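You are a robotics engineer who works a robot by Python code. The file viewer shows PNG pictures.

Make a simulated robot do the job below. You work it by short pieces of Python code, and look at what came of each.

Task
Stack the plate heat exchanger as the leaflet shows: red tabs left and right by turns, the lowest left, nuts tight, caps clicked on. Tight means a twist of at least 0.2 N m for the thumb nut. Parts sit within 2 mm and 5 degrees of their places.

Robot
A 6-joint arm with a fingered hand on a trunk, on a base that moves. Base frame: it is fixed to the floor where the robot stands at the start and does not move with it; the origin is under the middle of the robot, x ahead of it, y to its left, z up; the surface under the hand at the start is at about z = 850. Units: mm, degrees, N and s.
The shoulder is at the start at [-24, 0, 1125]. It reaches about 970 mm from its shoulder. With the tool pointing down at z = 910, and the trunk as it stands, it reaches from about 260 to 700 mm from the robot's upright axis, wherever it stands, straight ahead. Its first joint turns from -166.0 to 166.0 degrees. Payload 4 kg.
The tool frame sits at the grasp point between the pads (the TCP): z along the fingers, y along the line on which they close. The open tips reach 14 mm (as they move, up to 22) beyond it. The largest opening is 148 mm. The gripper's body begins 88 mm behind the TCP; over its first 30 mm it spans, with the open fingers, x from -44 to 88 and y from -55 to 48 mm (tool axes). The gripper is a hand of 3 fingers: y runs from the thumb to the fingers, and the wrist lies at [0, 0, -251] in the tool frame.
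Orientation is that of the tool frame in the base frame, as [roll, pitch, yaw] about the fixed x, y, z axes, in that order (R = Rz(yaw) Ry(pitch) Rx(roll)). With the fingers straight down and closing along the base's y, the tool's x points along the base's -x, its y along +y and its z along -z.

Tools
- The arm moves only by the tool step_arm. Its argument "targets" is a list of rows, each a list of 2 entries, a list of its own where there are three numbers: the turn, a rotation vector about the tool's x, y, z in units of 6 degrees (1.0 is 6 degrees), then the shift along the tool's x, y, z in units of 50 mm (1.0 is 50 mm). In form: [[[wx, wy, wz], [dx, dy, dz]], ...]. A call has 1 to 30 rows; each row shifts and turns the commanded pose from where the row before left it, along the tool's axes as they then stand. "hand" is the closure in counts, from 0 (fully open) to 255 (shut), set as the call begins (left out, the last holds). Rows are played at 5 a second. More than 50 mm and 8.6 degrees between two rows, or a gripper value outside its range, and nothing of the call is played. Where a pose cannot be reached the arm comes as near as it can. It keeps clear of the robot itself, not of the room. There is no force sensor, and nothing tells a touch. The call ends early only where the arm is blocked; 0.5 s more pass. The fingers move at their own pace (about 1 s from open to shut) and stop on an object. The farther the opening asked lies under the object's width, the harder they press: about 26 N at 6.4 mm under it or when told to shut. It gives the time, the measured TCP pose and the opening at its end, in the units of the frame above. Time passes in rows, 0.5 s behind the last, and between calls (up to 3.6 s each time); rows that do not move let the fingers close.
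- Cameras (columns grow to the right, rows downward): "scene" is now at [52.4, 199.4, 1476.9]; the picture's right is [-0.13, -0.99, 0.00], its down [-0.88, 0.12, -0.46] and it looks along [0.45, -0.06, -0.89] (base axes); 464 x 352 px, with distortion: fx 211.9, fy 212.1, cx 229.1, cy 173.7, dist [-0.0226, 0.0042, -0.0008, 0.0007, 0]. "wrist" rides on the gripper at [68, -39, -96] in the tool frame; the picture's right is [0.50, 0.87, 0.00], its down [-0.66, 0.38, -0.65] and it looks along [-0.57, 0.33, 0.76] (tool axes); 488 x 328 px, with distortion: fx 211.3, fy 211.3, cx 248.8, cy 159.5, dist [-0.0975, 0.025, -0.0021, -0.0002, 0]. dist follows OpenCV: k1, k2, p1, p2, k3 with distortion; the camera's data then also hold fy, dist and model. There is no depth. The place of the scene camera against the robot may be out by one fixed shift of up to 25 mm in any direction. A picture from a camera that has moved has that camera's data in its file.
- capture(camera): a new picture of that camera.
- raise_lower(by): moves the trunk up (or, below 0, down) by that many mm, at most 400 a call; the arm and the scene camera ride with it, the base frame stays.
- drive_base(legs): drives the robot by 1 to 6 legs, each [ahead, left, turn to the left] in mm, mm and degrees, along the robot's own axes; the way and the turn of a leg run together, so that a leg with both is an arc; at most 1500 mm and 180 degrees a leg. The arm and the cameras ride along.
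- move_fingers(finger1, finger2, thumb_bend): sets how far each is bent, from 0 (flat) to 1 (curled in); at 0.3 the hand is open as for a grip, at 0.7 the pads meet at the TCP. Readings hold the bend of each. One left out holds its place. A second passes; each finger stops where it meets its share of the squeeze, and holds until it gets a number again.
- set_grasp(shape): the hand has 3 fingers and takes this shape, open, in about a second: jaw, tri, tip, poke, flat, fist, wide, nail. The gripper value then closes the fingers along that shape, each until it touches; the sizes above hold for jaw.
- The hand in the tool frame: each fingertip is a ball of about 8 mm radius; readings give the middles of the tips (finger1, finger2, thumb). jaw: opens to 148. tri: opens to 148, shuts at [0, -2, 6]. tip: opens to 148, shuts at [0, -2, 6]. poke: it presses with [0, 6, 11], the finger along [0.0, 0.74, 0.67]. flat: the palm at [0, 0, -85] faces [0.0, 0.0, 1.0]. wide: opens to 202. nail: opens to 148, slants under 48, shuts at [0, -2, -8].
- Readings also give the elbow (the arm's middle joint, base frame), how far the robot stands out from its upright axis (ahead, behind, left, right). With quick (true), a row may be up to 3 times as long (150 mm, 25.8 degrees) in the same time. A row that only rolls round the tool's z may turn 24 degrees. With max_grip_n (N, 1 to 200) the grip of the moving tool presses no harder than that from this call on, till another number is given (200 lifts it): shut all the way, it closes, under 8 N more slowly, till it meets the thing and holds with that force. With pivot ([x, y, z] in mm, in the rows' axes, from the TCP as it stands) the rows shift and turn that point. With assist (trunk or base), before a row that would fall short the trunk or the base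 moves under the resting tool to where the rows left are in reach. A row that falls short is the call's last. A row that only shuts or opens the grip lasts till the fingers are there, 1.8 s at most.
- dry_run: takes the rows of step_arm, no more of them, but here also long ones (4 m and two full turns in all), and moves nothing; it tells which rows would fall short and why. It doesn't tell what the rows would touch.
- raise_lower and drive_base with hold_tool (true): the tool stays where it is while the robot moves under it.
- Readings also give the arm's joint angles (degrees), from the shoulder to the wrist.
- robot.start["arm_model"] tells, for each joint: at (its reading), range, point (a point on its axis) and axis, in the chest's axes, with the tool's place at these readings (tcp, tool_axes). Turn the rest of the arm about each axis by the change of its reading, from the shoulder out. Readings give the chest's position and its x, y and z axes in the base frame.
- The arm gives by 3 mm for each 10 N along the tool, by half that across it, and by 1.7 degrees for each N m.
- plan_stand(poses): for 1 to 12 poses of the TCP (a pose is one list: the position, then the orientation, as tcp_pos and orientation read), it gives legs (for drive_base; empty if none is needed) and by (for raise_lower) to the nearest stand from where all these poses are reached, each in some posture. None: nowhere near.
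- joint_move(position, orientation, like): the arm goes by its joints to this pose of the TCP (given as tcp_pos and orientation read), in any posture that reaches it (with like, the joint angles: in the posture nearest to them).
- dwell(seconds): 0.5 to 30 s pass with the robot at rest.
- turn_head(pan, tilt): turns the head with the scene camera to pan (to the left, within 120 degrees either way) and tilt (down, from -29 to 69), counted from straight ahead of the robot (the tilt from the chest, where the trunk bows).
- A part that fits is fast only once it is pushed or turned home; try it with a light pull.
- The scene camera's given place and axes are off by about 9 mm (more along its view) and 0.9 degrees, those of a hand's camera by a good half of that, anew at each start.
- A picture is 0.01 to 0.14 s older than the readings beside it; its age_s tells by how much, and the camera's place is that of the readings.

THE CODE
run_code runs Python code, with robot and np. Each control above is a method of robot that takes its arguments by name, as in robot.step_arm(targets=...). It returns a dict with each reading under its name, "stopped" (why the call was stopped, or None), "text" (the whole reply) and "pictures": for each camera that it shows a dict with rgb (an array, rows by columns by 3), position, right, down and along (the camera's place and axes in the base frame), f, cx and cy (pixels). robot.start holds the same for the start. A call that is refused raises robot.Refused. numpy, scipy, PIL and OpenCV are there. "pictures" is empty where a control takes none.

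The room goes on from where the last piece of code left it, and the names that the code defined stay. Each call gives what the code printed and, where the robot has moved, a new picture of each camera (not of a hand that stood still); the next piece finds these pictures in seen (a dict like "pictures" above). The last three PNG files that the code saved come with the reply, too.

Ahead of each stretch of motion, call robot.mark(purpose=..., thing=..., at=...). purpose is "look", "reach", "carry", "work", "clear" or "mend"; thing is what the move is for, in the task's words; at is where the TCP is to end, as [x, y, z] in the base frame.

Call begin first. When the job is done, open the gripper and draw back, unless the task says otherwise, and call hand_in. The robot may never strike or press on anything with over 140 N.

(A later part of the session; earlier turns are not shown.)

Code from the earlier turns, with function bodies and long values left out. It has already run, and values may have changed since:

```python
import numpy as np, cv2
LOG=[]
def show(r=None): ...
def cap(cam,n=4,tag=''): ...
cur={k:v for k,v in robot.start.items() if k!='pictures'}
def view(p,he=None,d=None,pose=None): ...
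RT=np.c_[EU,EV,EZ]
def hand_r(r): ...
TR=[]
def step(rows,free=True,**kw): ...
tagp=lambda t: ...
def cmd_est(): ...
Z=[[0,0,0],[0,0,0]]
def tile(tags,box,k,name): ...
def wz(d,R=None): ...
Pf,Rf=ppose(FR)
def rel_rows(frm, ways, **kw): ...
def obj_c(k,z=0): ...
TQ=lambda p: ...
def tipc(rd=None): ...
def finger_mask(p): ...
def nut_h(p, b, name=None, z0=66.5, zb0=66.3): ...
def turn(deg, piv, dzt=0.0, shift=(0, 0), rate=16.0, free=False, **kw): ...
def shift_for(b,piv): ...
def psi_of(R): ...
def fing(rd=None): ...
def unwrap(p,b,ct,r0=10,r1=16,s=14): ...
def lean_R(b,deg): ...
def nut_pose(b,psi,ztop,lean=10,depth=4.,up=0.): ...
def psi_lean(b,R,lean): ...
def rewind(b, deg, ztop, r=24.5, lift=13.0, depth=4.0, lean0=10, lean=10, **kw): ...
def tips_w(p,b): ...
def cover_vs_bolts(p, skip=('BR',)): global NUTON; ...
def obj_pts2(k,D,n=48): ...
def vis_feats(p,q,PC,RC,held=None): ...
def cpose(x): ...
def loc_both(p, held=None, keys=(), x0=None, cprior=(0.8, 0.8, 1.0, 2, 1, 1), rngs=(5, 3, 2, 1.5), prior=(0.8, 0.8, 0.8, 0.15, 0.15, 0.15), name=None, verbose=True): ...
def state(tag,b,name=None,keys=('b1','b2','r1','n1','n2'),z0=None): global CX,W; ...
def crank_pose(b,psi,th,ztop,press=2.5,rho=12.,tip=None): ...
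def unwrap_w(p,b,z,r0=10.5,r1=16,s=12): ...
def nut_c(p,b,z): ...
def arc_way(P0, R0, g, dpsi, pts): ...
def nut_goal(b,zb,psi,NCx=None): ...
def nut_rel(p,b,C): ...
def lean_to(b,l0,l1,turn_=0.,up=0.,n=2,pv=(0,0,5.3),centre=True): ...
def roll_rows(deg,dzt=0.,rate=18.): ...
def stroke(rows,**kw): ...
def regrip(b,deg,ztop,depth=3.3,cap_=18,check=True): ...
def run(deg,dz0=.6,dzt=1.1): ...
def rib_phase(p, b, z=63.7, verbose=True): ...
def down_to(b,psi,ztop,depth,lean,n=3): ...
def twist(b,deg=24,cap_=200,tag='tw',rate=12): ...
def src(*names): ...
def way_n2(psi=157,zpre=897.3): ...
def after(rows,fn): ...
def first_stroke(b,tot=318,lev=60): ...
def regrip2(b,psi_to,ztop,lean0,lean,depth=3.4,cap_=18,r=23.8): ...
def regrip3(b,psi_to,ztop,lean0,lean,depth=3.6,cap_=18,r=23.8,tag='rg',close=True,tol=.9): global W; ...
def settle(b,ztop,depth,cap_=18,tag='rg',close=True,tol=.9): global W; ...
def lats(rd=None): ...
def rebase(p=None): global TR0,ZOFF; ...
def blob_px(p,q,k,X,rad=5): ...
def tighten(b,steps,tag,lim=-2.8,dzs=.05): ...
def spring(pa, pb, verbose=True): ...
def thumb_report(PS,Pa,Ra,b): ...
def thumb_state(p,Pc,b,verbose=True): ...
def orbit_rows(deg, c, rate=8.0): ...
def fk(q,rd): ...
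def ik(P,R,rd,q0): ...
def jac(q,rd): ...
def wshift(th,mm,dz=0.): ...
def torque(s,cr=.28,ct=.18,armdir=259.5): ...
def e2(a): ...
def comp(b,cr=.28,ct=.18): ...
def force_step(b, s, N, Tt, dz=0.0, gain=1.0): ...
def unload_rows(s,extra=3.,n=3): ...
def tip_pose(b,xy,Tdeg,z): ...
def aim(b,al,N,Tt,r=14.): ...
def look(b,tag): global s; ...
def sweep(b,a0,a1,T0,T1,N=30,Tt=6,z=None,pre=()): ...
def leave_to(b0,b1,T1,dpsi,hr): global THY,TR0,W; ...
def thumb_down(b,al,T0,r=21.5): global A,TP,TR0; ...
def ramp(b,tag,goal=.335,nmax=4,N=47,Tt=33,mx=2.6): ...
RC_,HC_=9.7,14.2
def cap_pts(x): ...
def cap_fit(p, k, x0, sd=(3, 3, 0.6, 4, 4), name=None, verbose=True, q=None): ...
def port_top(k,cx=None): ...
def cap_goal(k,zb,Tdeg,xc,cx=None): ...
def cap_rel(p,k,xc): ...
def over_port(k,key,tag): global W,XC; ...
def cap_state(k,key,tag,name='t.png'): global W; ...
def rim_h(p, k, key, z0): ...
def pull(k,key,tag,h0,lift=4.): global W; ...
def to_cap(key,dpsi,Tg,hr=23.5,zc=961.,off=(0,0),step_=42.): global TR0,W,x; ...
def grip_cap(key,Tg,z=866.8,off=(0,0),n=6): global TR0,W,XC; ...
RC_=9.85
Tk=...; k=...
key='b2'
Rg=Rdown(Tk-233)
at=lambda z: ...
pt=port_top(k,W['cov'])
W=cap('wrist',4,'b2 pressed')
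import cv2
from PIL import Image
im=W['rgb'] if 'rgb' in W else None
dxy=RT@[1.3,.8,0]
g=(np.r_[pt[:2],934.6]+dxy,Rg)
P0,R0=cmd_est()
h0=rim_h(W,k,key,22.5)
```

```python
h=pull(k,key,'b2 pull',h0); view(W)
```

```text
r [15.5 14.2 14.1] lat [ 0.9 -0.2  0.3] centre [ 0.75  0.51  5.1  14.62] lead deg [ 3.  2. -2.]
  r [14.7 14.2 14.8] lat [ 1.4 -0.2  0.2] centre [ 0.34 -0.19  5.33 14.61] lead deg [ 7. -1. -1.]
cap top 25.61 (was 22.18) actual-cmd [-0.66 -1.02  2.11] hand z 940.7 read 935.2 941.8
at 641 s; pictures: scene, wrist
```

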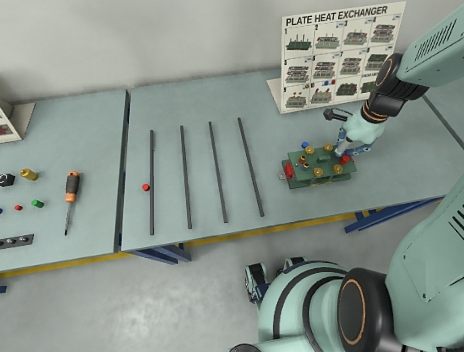

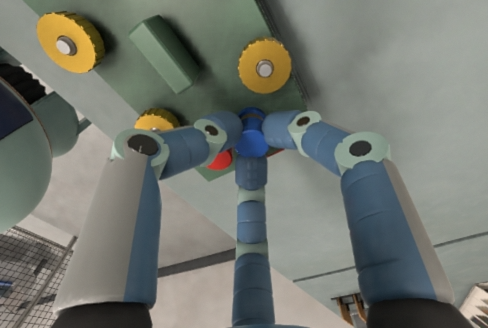

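```python
h=cap_state(k,key,'b2 pull2'); print(rim_h(W,k,key,h))
print(cur['text'])
for t in TR[-4:]: print(t['rd']['tcp_pos'],t['rd']['chest position'],t['rd']['joint angles'],t['rd']['bend'],t['rows'])
tile(['b2 home?','b2 pull2'],(215,90,295,175),6,'o.png')
```

```text
b2 pull2 cap top over cover 25.75 off axis [-0.23  0.03] in tool [ 0.72 -0.53  1.22 -1.36 -0.21] | actual-cmd [-0.66 -0.95  2.19] read z 941.8
25.606189659292895
time_s: 640.6
tcp_pos: [483.4, -20.3, 941.8]
orientation: [-179.9, 0.1, 66.5]
gripper_width: 15.9
shape: jaw
bend: [0.67, 0.67, 0.65]
fingertips: [[12.0, 8.6, 5.8], [-12.2, 7.3, 5.1], [0.2, -14.8, 5.1]]
joint angles: [24.5, 16.6, 0.0, 121.6, 5.5, 35.1, 31.0]
elbow: [258.2, -54.3, 1454.0]
joints allow a turn about the tool's z of: [140.0, -200.0]
trunk travel left (down, up): [-275.0, 42.0]
robot x, y, heading: [100.5, -98.8, 36.7]
stands out: [416.0, 278.0, 342.0, 260.0]
chest position: [56.3, -129.2, 1129.8]
chest axes: [[0.7972, 0.5891, -0.1319], [-0.5943, 0.8042, -0.0002], [0.106, 0.0786, 0.9913]]
head pan, tilt: [-7.6, 62.7]
[481.2, -21.4, 941.0] [56.1, -129.6, 1129.2] [24.6, 16.5, 0.0, 121.9, 5.7, 34.6, 30.8] [0.69, 0.63, 0.63] [[[0.0, 0.0, 0.0], [-4.629829774462533e-21, 8.110875514033251e-21, -0.029999999999999995]], [[0.0, 0.0, 0.0], [0.000856406460550961, 0.03051666049839519, -1.5947606660811692e-21]], [[1.0575882055444569e-18, 1.3148029370717269e-18, 2.2819350836046953e-16], [1.7593353142957416e-20, -3.082132695332599e-20, 0.11399999999999862]], [[0.0, 0.0, 0.0], [0.0, 0.0, 0.08]]]
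[483.0, -21.6, 934.8] [56.6, -129.3, 1129.7] [24.5, 17.2, 0.0, 121.8, 5.5, 34.4, 31.0] [0.62, 0.62, 0.62] [[[0.0, 0.0, 0.0], [-2.662690807678472e-21, 2.553794227718173e-20, -0.15999999999999998]], [[0.0, 0.0, 0.0], [-1.6641817547990449e-21, 1.5961213923238583e-20, -0.09999999999999998]], [[0.0, 0.0, 0.0], [0.0, 0.0, 0.0]], [[0.0, 0.0, 0.0], [2.3298544567186627e-21, -2.2345699492534015e-20, 0.13999999999999999]], [[0.0, -2.155227684594804e-34, 2.2819350836046953e-16], [1.997018105758854e-21, -1.9153456707886297e-20, 0.11999999999999998]]]
[483.0, -21.3, 935.2] [56.4, -129.2, 1129.7] [24.5, 17.2, 0.0, 121.8, 5.5, 34.4, 31.0] [0.66, 0.67, 0.66] [[[0, 0, 0], [0, 0, 0]], [[0, 0, 0], [0, 0, 0]]]
[483.4, -20.3, 941.8] [56.3, -129.2, 1129.8] [24.5, 16.6, 0.0, 121.6, 5.5, 35.1, 31.0] [0.67, 0.67, 0.65] [[[0, 0, 0], [-6.656727019196187e-22, 6.384485569295432e-21, -0.039999999999999994]], [[0, 0, 0], [-6.656727019196187e-22, 6.384485569295432e-21, -0.039999999999999994]]]
at 641 s; pictures: t.png, o.png
```

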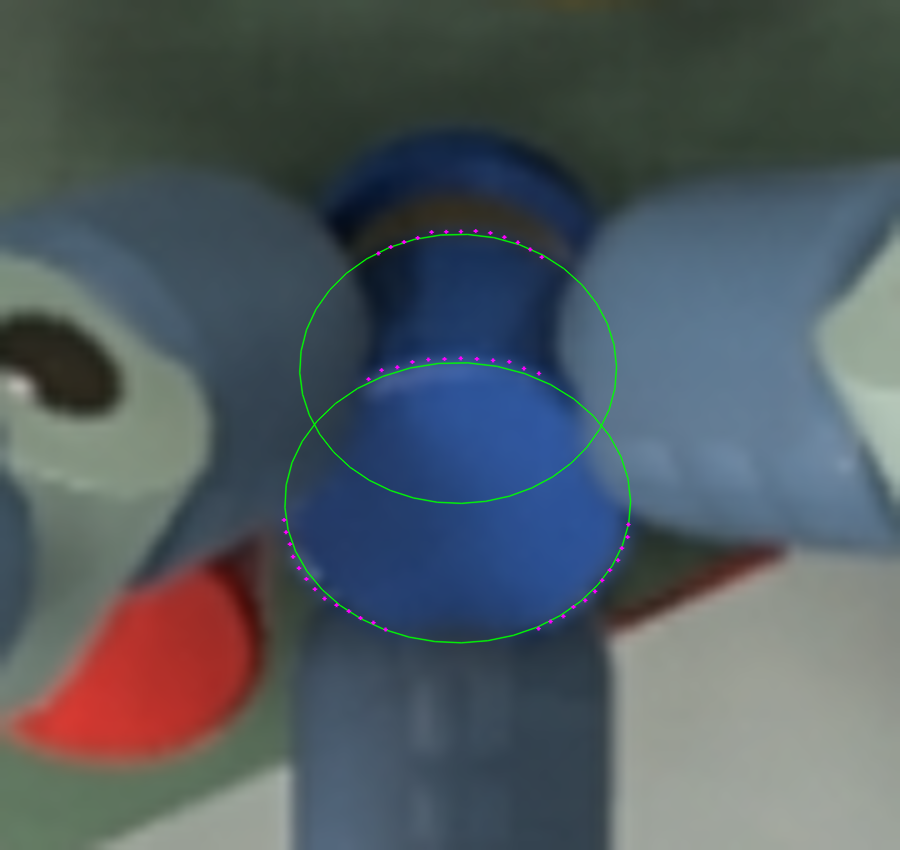

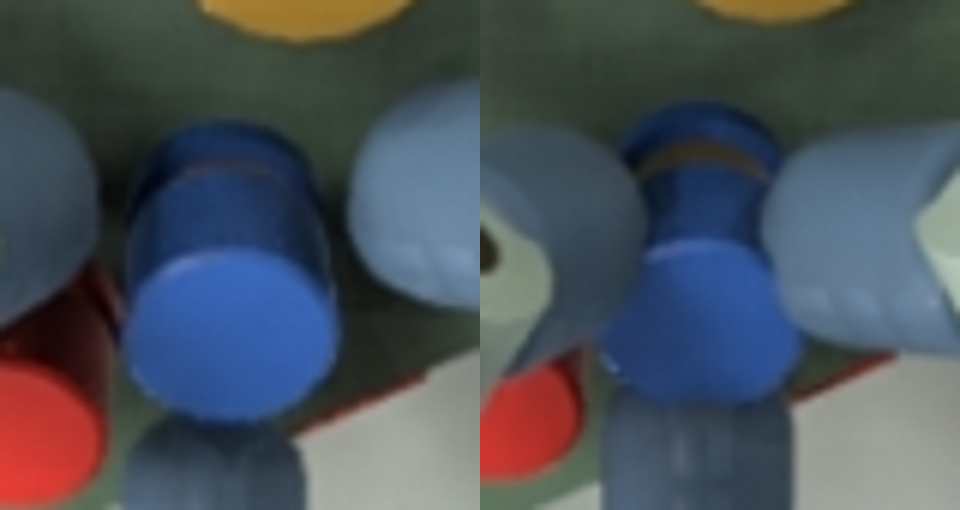

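```python
P0,R0=cmd_est()
robot.mark(purpose='mend',thing='blue cap',at=[float(v) for v in P0+[0,0,10.5]])
step([wz(4),wz(4),wz(2.5)],free=False); show(); fing()
XC=np.array([.72,-.53,1.2,-1.3,-.2]); over_port(k,key,'b2 clear BR'); print(XC)
```

```text
t 641.5 stopped None tcp [484.2, -21.1, 949.1] uvz [215.2 -81.8 949.1] ori [-179.9, 0.1, 66.5] w 14.6 jaw bend [0.68, 0.68, 0.66] 
 tips [[11.2, 6.7, 5.1], [-11.0, 7.2, 5.6], [0.6, -13.3, 4.8]] 
 q [24.5, 15.6, 0.0, 121.1, 5.2, 36.6, 31.3] base [100.5, -98.8, 36.7] chest [56.5, -129.3, 1129.7]
  r [13.  13.1 13.3] lat [ 0.2 -0.7  0.6] centre [-0.06 -0.14  5.17 13.18] lead deg [ 1. -4.  3.]
b2 clear BR cap top in tool [ 0.02 -0.87  0.83 -1.61  3.88] bottom [ 0.98 -0.47 15.  ] 21 12 12
b2 clear BR d [-0.1  -0.77 -0.04 -0.05  0.01  0.01] cover [ 0.56 -0.26 49.59  0.08  0.07  0.1 ] sd [0.33 0.25 0.33 0.35 0.25 0.18] top at bolts {'BR': 49.6, 'FL': 49.6, 'FR': 49.5, 'BL': 49.7} 23 26 []
cap rim from port mouth (u,v,z) [-0.08  0.67  0.57] tilt [-0.5  4. ] top over cover 34.7
[ 0.01582805 -0.86835261  0.83483285 -1.61239947  3.88111251]
at 642 s; pictures: scene, wrist, t.png, o.png
```

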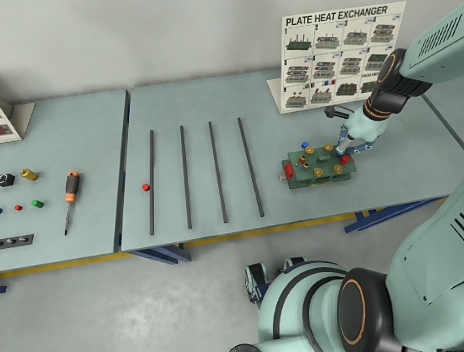

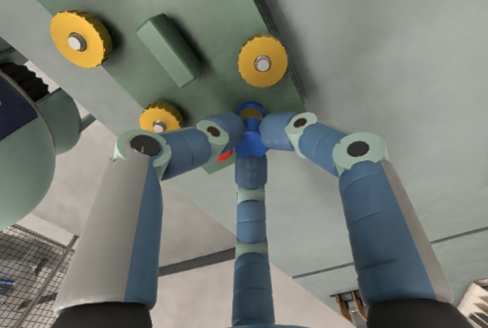

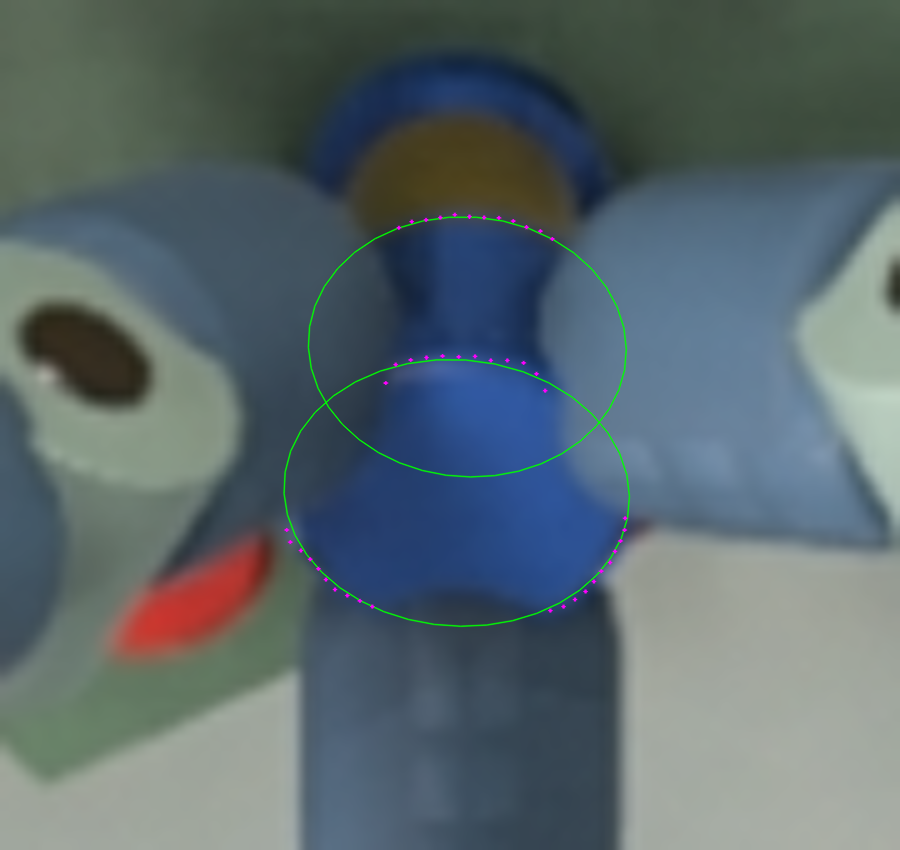

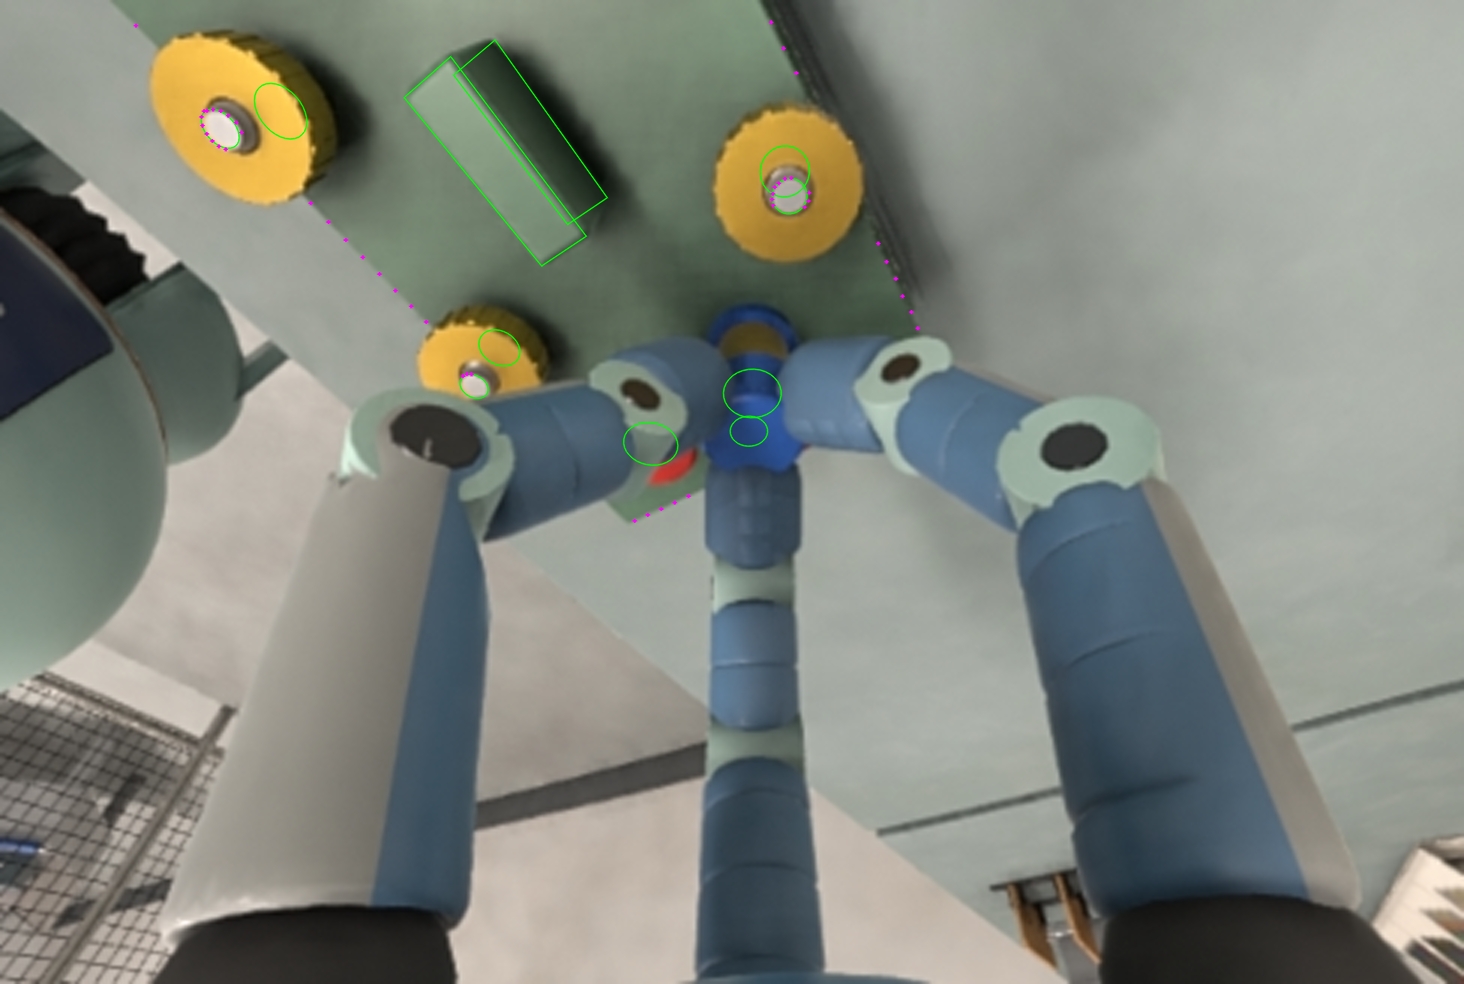

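```python
for tg in ('r1 pull','b2 pull','grip b2','grip r1'):
    try:
        p=tagp(tg); print(tg,[kk for kk in p.keys()][:30]); 
        for kk in p:
            if isinstance(p[kk],dict) and 'fingertips' in p[kk]: print(p[kk]['tcp_pos'],p[kk]['fingertips'],p[kk]['gripper_width'])
    except Exception as e: print(tg,'--',e)
XC[4]*=.5; XC[0]+=.25
TR.clear(); TR0=W['loc']
gz=cap_goal(k,-10,Tk,XC,W['cov'])
robot.mark(purpose='mend',thing='blue cap',at=[float(v) for v in gz[0]])
step(rel_rows(W['loc'],[cap_goal(k,zb,Tk,XC,W['cov']) for zb in (3,1,-3,-7,-10)]),free=False); show(); fing()
h=cap_state(k,key,'b2 on BR 2')
```

```text
r1 pull ['position', 'right', 'down', 'along', 'f', 'cx', 'cy', 'fy', 'dist', 'model', 'age_s', 'rgb', 'rgbf', 'rd', 'cam', 'tag', 'i', 'tcp', 'g', 'red', 'grn', 'bad', 'lg', 'd3', 'cov', 'loc']
[463.8, -38.1, 940.1] [[15.9, 7.7, 5.8], [-13.4, 9.2, 6.2], [0.4, -15.3, 5.5]] 16.2
b2 pull ['position', 'right', 'down', 'along', 'f', 'cx', 'cy', 'fy', 'dist', 'model', 'age_s', 'rgb', 'rgbf', 'rd', 'cam', 'tag', 'i', 'tcp', 'g', 'red', 'grn', 'bad', 'lg', 'd3', 'cov', 'loc']
[483.4, -20.3, 941.8] [[12.0, 8.6, 5.8], [-12.2, 7.3, 5.1], [0.2, -14.8, 5.1]] 15.9
grip b2 ['position', 'right', 'down', 'along', 'f', 'cx', 'cy', 'fy', 'dist', 'model', 'age_s', 'rgb', 'rgbf', 'rd', 'cam', 'tag', 'i', 'tcp', 'g', 'red', 'grn', 'bad']
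[575.7, -21.7, 866.6] [[13.3, 6.9, 6.0], [-13.5, 7.5, 5.4], [-0.4, -16.6, 6.2]] 17.1
grip r1 ['position', 'right', 'down', 'along', 'f', 'cx', 'cy', 'fy', 'dist', 'model', 'age_s', 'rgb', 'rgbf', 'rd', 'cam', 'tag', 'i', 'tcp', 'g', 'red', 'grn', 'bad']
[415.8, -107.6, 866.2] [[14.0, 8.2, 4.4], [-11.4, 7.3, 5.0], [-0.1, -16.0, 4.5]] 16.7
t 643.1 stopped None tcp [483.0, -21.1, 941.7] uvz [214.5 -82.7 941.7] ori [180.0, 0.0, 67.2] w 14.3 jaw bend [0.68, 0.68, 0.66] 
 tips [[11.2, 6.7, 5.1], [-11.2, 6.0, 4.7], [0.6, -13.3, 4.8]] 
 q [24.5, 16.5, 0.0, 121.7, 5.6, 35.0, 30.4] base [100.6, -98.8, 36.7] chest [56.3, -129.4, 1129.7]
  r [13.  12.7 13.3] lat [0.2 0.4 0.6] centre [ 0.21 -0.28  4.87 13.02] lead deg [2. 1. 2.]
b2 on BR 2 cap top over cover 30.14 off axis [-0.19 -0.46] in tool [ 0.7  -0.29 -3.39  0.71  3.33] | actual-cmd [-0.31 -0.58  1.82] read z 941.7
at 643 s; pictures: scene, wrist, t.png
```

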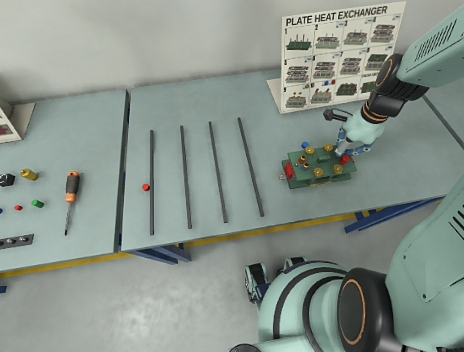

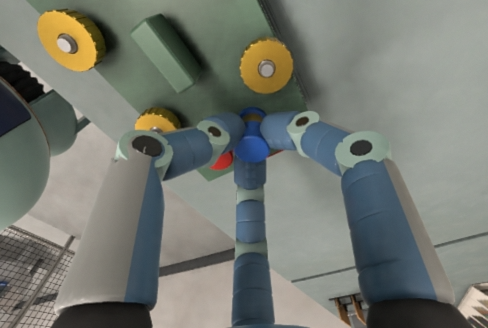

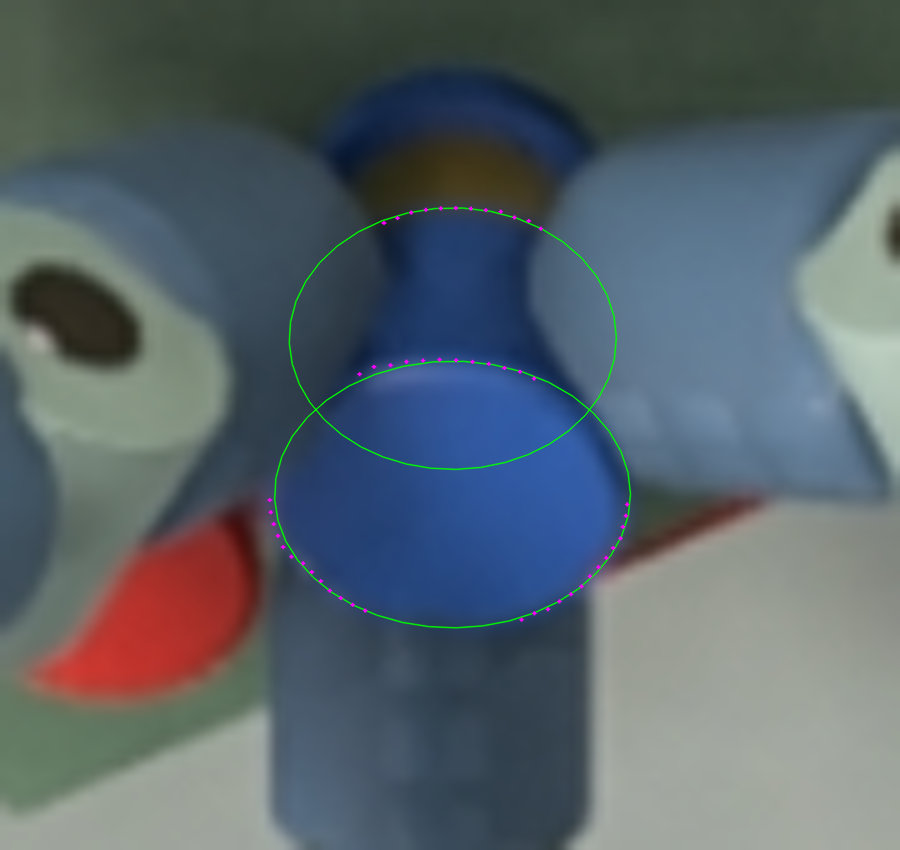

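```python
import re
store=[v for n,v in globals().items() if isinstance(v,list) and len(v)>50 and isinstance(v[0],dict) and 'rgb' in v[0]][0]
for p in store[-26:]:
    t=np.array(p['rd']['fingertips']); r=[t[0]@[.866,.5,0],t[1]@[-.866,.5,0],-t[2,1]]
    print(p['i'],p['cam'],p['tag'],p['rd']['time_s'],p['rd']['tcp_pos'],np.round(r,1),t[:,2], p['loc'][0].round(1) if 'loc' in p else None)
print(RC_,HC_)
```

```text
347 wrist FL s2 597.4 [382.3, 6.6, 931.0] [24.8 25.  30.9] [5.7 5.6 7.2] [381.    4.9 930.5]
348 wrist FL s3 598.1 [381.7, 4.1, 931.2] [24.8 25.  31.7] [5.7 5.6 7. ] [380.7   3.7 930.6]
349 wrist pre r1 605.2 [417.1, -105.5, 894.8] [22.5 21.2 21.8] [6.4 6.  5. ] None
350 wrist grip r1 607.4 [415.8, -107.6, 866.2] [16.2 13.5 16. ] [4.4 5.  4.5] None
351 wrist r1 over FR 609.8 [462.8, -38.2, 950.4] [16.2 13.5 16. ] [4.4 5.  4.5] [462.9 -38.2 950.9]
352 wrist r1 on FR 611.3 [462.9, -38.8, 941.6] [13.3  9.9 13.1] [4.1 2.6 3.6] [463.3 -39.3 941.7]
353 scene S cap1 611.3 [462.9, -38.8, 941.6] [13.3  9.9 13.1] [4.1 2.6 3.6] None
354 wrist r1 on FR b 611.3 [462.9, -38.8, 941.6] [13.3  9.9 13.1] [4.1 2.6 3.6] None
355 wrist r1 free 612.5 [461.8, -38.0, 963.6] [22.  20.8 20.6] [6.6 6.6 6.1] [462.  -38.  963.8]
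356 wrist r1 press1 614.0 [463.1, -36.8, 949.5] [11.5 11.1  8.8] [6.5 6.6 6. ] [462.8 -37.3 949.2]
357 wrist r1 pressed 616.3 [462.7, -38.5, 938.0] [21.8 22.7 20.8] [6.5 6.7 5.9] [462.6 -38.8 939.1]
358 wrist r1 pull 618.2 [463.8, -38.1, 940.1] [17.6 16.2 15.3] [5.8 6.2 5.5] [462.8 -38.6 940.9]
359 wrist pre b2 621.6 [574.5, -22.8, 895.5] [23.  21.3 22.4] [6.3 5.7 5.7] None
360 wrist grip b2 623.7 [575.7, -21.7, 866.6] [15.  15.4 16.6] [6.  5.4 6.2] None
361 wrist b2 over BR 626.1 [485.6, -19.2, 952.3] [15.1 15.4 15.4] [6.6 5.4 4.9] [484.2 -20.6 952.4]
362 wrist b2 on BR 627.4 [482.3, -22.7, 942.9] [15.1 16.8 15.4] [5.5 6.9 4.9] [483.5 -23.3 942.9]
363 wrist b2 released 629.3 [483.0, -20.9, 956.5] [20.6 20.8 21.7] [6.  6.3 5.3] [483.1 -22.2 956. ]
364 wrist b2 pressed 630.8 [483.6, -19.9, 951.7] [6.6 6.3 9.4] [6.  6.2 6.3] None
365 wrist b2 home? 633.3 [480.9, -19.7, 938.5] [20.4 21.  21.2] [6.  6.1 6. ] [481.2 -21.1 939.5]
366 wrist b2 pull 635.7 [481.4, -20.7, 945.2] [ 7.2 12.2 10.5] [1.9 4.1 3.9] [481.4 -21.7 944.6]
367 wrist b2 home? 637.0 [481.2, -21.4, 941.0] [13.8 20.5 20. ] [0.7 5.5 5.9] [481.5 -23.  940.7]
368 wrist b2 home? 638.4 [483.0, -21.6, 934.8] [23.  22.4 22.3] [6.2 6.3 5.4] [482.  -22.8 935.6]
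369 wrist b2 pull 640.6 [483.4, -20.3, 941.8] [14.7 14.2 14.8] [5.8 5.1 5.1] [483.  -22.6 940.7]
370 wrist b2 pull2 640.6 [483.4, -20.3, 941.8] [14.7 14.2 14.8] [5.8 5.1 5.1] [483.  -22.6 940.8]
371 wrist b2 clear BR 641.5 [484.2, -21.1, 949.1] [13.  13.1 13.3] [5.1 5.6 4.8] [483.6 -22.4 949.3]
372 wrist b2 on BR 2 643.1 [483.0, -21.1, 941.7] [13.  12.7 13.3] [5.1 4.7 4.8] [482.5 -22.8 940.6]
9.85 14.2
at 643 s; pictures: none, as the robot has not moved
```

```python
def tilei(ids,box,k,name,c=4,gam=.6):
    ims=[]
    for i in ids:
        p=[q for q in LOG if q['i']==i][0]; a=np.asarray(p['rgbf'],float); a=a/ (255. if a.max()>2 else 1.)
        a=(np.clip(a,0,1)**gam*255).astype(np.uint8)
        ims.append(Image.fromarray(a).crop(box).resize((int((box[2]-box[0])*k),int((box[3]-box[1])*k)),Image.BICUBIC))
    w,h=ims[0].size; n=len(ims); o=Image.new('RGB',(w*c,h*((n+c-1)//c)))
    for i,m in enumerate(ims): o.paste(m,((i%c)*w,(i//c)*h))
    o.save(name)
tilei([355,356,357,358,363,364,365,368],(226,88,278,168),7.5,'o.png')
p=tagp('b2 pressed'); loc_both(p,held=(np.array([0,0,14.]),RC_+.5,HC_),keys=['b1'],cprior=(.3,.3,.3,.3,.3,.2),verbose=False); print(p['loc'][0],p['cov'])
```

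```text
[484.11833013 -20.81378847 950.63627811] [ 0.59995034 -0.50812674 49.67260434  0.02010479 -0.01417132  0.04419866]
at 643 s; pictures: o.png
```

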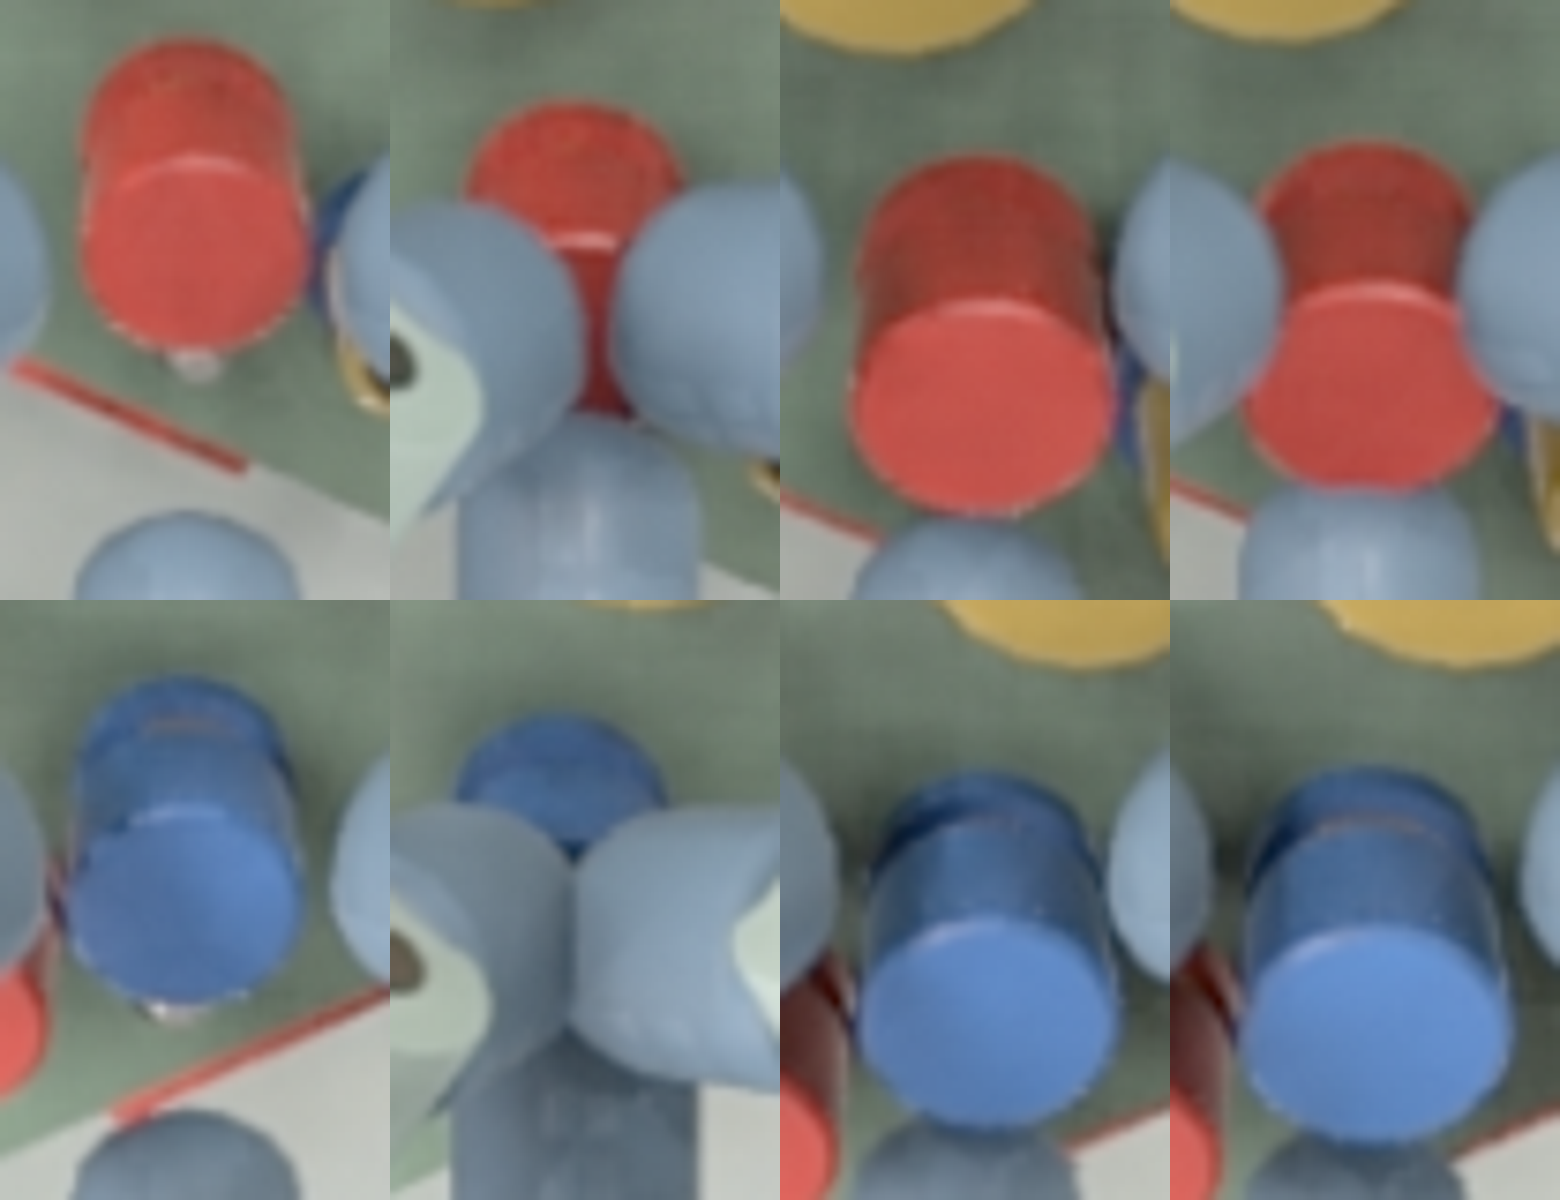

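```python
pt=port_top(k,W['cov']); TR.clear(); TR0=W['loc']
robot.mark(purpose='clear',thing='blue cap',at=[float(v) for v in at(956)[0]])
step([Z,Z]+rel_rows(W['loc'],[at(W['loc'][0][2]+.5),at(949),at(956)]),free=False,hand=hand_r(22.5),max_grip_n=200); show(); fing()
W=cap('wrist',4,'b2 released 2'); loc_both(W,held=(np.array([0,0,19.]),RC_+.5,HC_),keys=['b1'],cprior=(.3,.3,.3,.3,.3,.2),verbose=False)
print(W['loc'][0], W['cov']); h=rim_h(W,k,key,24); print(h)
tilei([363,W['i']],(226,88,278,168),7.5,'o.png',c=2)
```

```text
t 644.9 stopped None tcp [484.0, -20.9, 952.8] uvz [214.9 -81.8 952.8] ori [179.9, 0.0, 67.2] w 26.6 jaw bend [0.63, 0.63, 0.63] 
 tips [[18.5, 10.7, 5.6], [-18.7, 11.6, 6.1], [-0.1, -22.8, 6.2]] 
 q [24.5, 15.2, 0.0, 121.1, 5.2, 36.9, 30.8] base [100.5, -98.8, 36.7] chest [56.4, -129.3, 1129.7]
  r [21.4 22.  22.8] lat [ 0.  -0.7 -0.1] centre [-0.39 -0.73  5.97 22.07] lead deg [ 1. -4.  1.]
[484.04290774 -22.13108932 953.19617998] [ 0.59095132 -0.3804775  49.52866966  0.09419286  0.14033941  0.15981473]
23.044750929352283
at 645 s; pictures: scene, wrist, o.png
```

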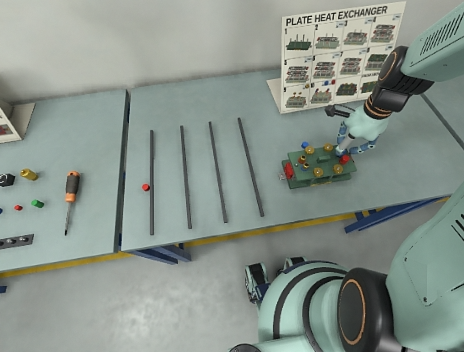

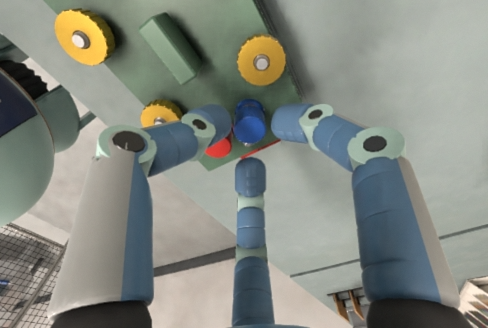

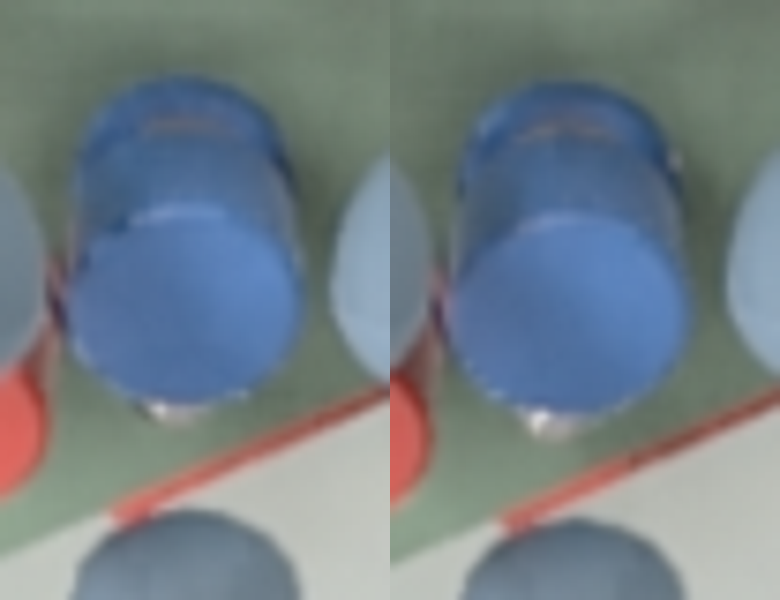

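```python
i_rel=W['i']; pt=port_top(k,W['cov']); TR.clear(); TR0=W['loc']
robot.mark(purpose='work',thing='blue cap',at=[float(v) for v in at(938)[0]])
step(rel_rows(W['loc'],[at(z) for z in (954,954,951,947,942,938)]),free=False,hand=255,max_grip_n=200); show(); fing()
W=cap('wrist',4,'b2 pressed 2'); i_pr=W['i']
step(rel_rows(at(938),[at(946),at(953)]),free=False); show()
step([Z,Z],free=False,hand=hand_r(22.5)); show(); fing()
W=cap('wrist',4,'b2 after 2'); loc_both(W,held=(np.array([0,0,17.]),RC_+.5,HC_),keys=['b1'],cprior=(.3,.3,.3,.3,.3,.2),verbose=False)
print(W['loc'][0], W['cov']); h=rim_h(W,k,key,23); print(h)
tilei([i_rel,i_pr,W['i']],(226,88,278,168),7.5,'o.png',c=3)
```

```text
t 646.4 stopped None tcp [483.4, -19.9, 949.9] uvz [213.8 -81.7 949.9] ori [179.7, -0.3, 67.2] w 0.4 jaw bend [0.68, 0.67, 0.7] 
 tips [[10.6, 5.4, 6.8], [-10.8, 5.6, 6.7], [-0.2, -8.2, 6.0]] 
 q [24.3, 15.6, 0.0, 121.5, 5.4, 35.8, 30.9] base [100.5, -98.8, 36.7] chest [54.7, -131.1, 1130.8]
  r [11.9 12.2  8.2] lat [-0.6  0.6 -0.2] centre [-0.12  2.83  6.5  11.03] lead deg [-17.  15.  -0.]
t 647.2 stopped None tcp [483.2, -20.2, 953.5] uvz [213.9 -82.  953.5] ori [180.0, -0.1, 67.2] w 0.1 jaw bend [0.68, 0.67, 0.7] 
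 tips [[10.6, 5.4, 6.8], [-9.9, 6.8, 7.4], [-0.2, -8.2, 6.0]] 
 q [24.5, 14.9, 0.0, 121.4, 5.4, 36.7, 30.7] base [100.6, -98.7, 36.7] chest [56.4, -129.2, 1129.5]
t 648.4 stopped None tcp [483.4, -20.1, 955.0] uvz [213.9 -81.8 955. ] ori [-180.0, 0.0, 67.2] w 27.9 jaw bend [0.62, 0.62, 0.62] 
 tips [[18.7, 10.7, 6.8], [-19.2, 11.3, 6.5], [0.6, -22.2, 5.7]] 
 q [24.5, 14.9, 0.0, 121.3, 5.2, 36.9, 30.8] base [100.5, -98.8, 36.7] chest [56.5, -129.6, 1129.6]
  r [21.5 22.3 22.2] lat [-0.1 -0.2  0.6] centre [-0.43 -0.21  6.33 22.02] lead deg [-0. -2.  3.]
[482.25384988 -22.24888077 954.17824819] [ 0.61300658 -0.45648808 49.64893671  0.02887934  0.13086485  0.18137936]
22.951382971975768
at 648 s; pictures: scene, wrist, o.png
```

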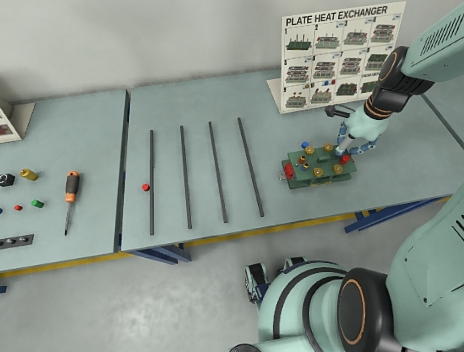

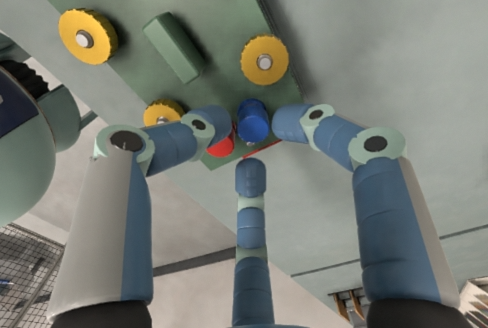

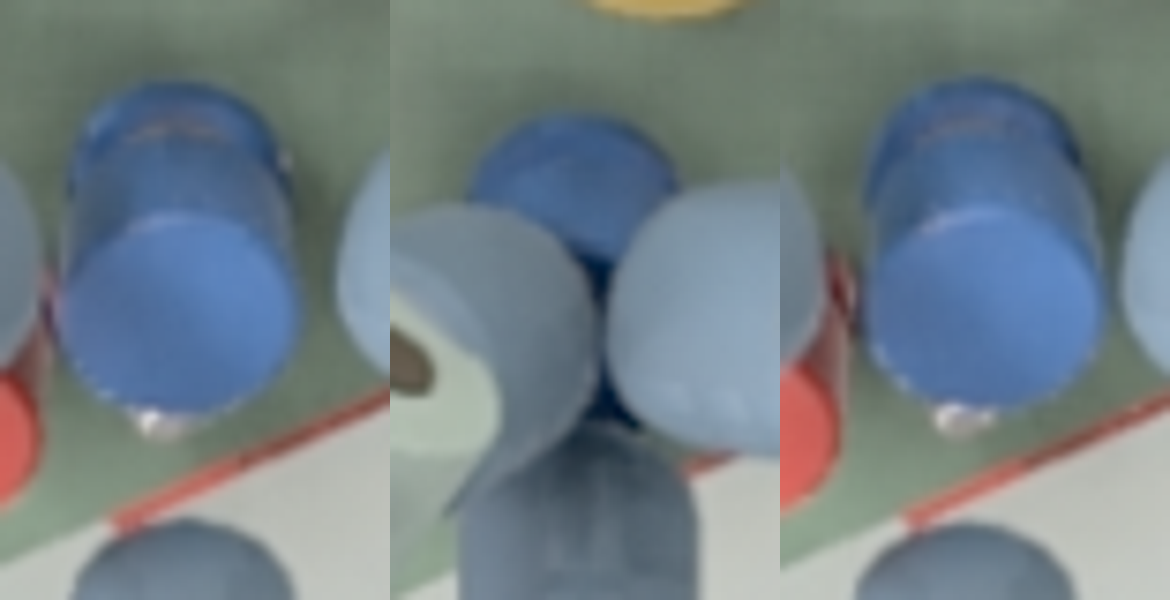

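```python
pt=port_top(k,W['cov']); TR.clear(); TR0=W['loc']
robot.mark(purpose='work',thing='blue cap',at=[float(v) for v in at(936)[0]])
step(rel_rows(W['loc'],[at(z) for z in (947,940,936)]),free=False); show(); fing()
h0=cap_state(k,key,'b2 home 2'); i0=W['i']
step([Z,Z,Z],free=False,hand=hand_r(15.5),max_grip_n=3); show(); fing()
h1=cap_state(k,key,'b2 pinch 2'); tilei([i0,W['i']],(226,88,278,168),7.5,'o.png',c=2)
```

```text
t 649.4 stopped None tcp [483.6, -20.1, 936.9] uvz [214.1 -81.7 936.9] ori [-179.7, -0.2, 66.9] w 28.2 jaw bend [0.62, 0.62, 0.62] 
 tips [[18.7, 10.7, 6.8], [-19.2, 11.3, 6.5], [0.6, -22.2, 5.7]] 
 q [24.4, 17.2, 0.0, 121.7, 6.1, 34.4, 30.3] base [100.5, -98.8, 36.7] chest [56.6, -129.6, 1129.6]
  r [21.5 22.3 22.2] lat [-0.1 -0.2  0.6] centre [-0.43 -0.21  6.33 22.02] lead deg [-0. -2.  3.]
b2 home 2 cap top over cover 22.62 off axis [0.07 0.44] in tool [-0.49  0.6  -0.14 -3.07 -0.32] | actual-cmd [-0.6   0.68  0.23] read z 936.9
t 650.5 stopped None tcp [483.8, -20.1, 937.4] uvz [214.2 -81.5 937.4] ori [-179.7, -0.2, 66.9] w 18.9 jaw bend [0.67, 0.66, 0.65] 
 tips [[13.0, 8.1, 4.6], [-13.3, 7.6, 4.1], [-0.1, -16.5, 4.8]] 
 q [24.4, 17.2, 0.0, 121.7, 6.1, 34.5, 30.3] base [100.6, -98.8, 36.7] chest [56.5, -129.5, 1129.6]
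  r [15.3 15.3 16.5] lat [ 0.5  0.1 -0.1] centre [ 0.01 -0.77  4.5  15.73] lead deg [ 4. -2. -0.]
b2 pinch 2 cap top over cover 22.63 off axis [-0.17 -0.  ] in tool [-0.65 -0.14 -0.01 -0.97 -1.84] | actual-cmd [-0.3   0.64  0.41] read z 937.4
at 651 s; pictures: scene, wrist, t.png, o.png
```

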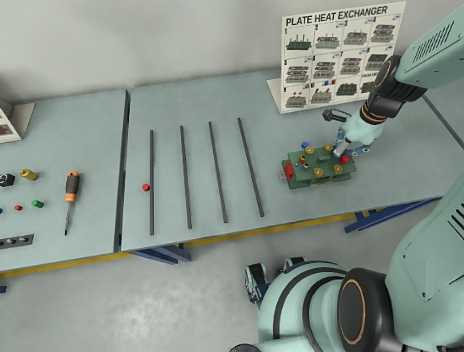

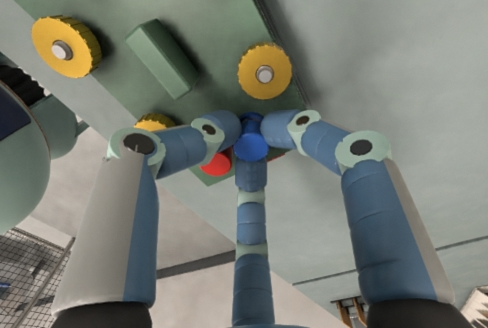

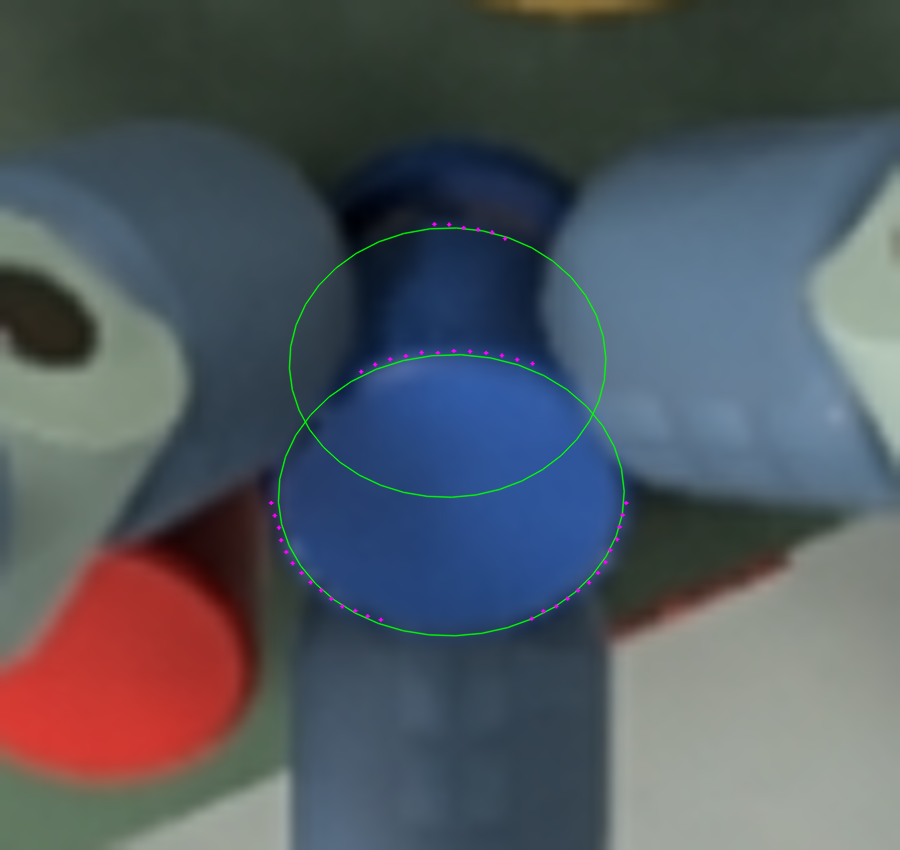

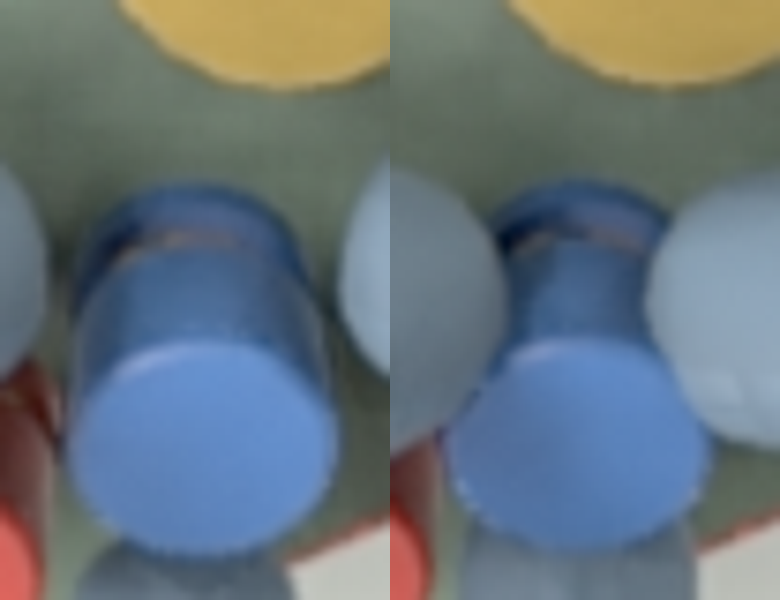

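```python
i1=W['i']
robot.mark(purpose='work',thing='blue cap',at=[float(v) for v in at(939)[0]])
step([wz(1.5),wz(1.5)],free=False); show(); fing()
h2=cap_state(k,key,'b2 pull 3'); tilei([i0,i1,W['i']],(226,88,278,168),7.5,'o.png',c=3)
```

```text
t 651.3 stopped None tcp [484.4, -20.1, 940.4] uvz [214.5 -81.  940.4] ori [-179.8, -0.2, 66.9] w 18.9 jaw bend [0.67, 0.66, 0.65] 
 tips [[12.3, 6.7, 4.8], [-13.3, 7.6, 4.1], [-0.1, -16.5, 4.8]] 
 q [24.5, 16.7, 0.0, 121.6, 6.0, 35.0, 30.4] base [100.6, -98.8, 36.7] chest [56.4, -129.6, 1129.6]
  r [14.  15.3 16.5] lat [-0.3  0.1 -0.1] centre [-0.79 -1.22  4.57 15.3 ] lead deg [ 1. -5.  3.]
b2 pull 3 cap top over cover 22.32 off axis [-0.15 -0.09] in tool [-0.85  0.15  4.13 -1.87 -2.08] | actual-cmd [-0.66  0.57  1.2 ] read z 940.4
at 651 s; pictures: scene, wrist, t.png, o.png
```

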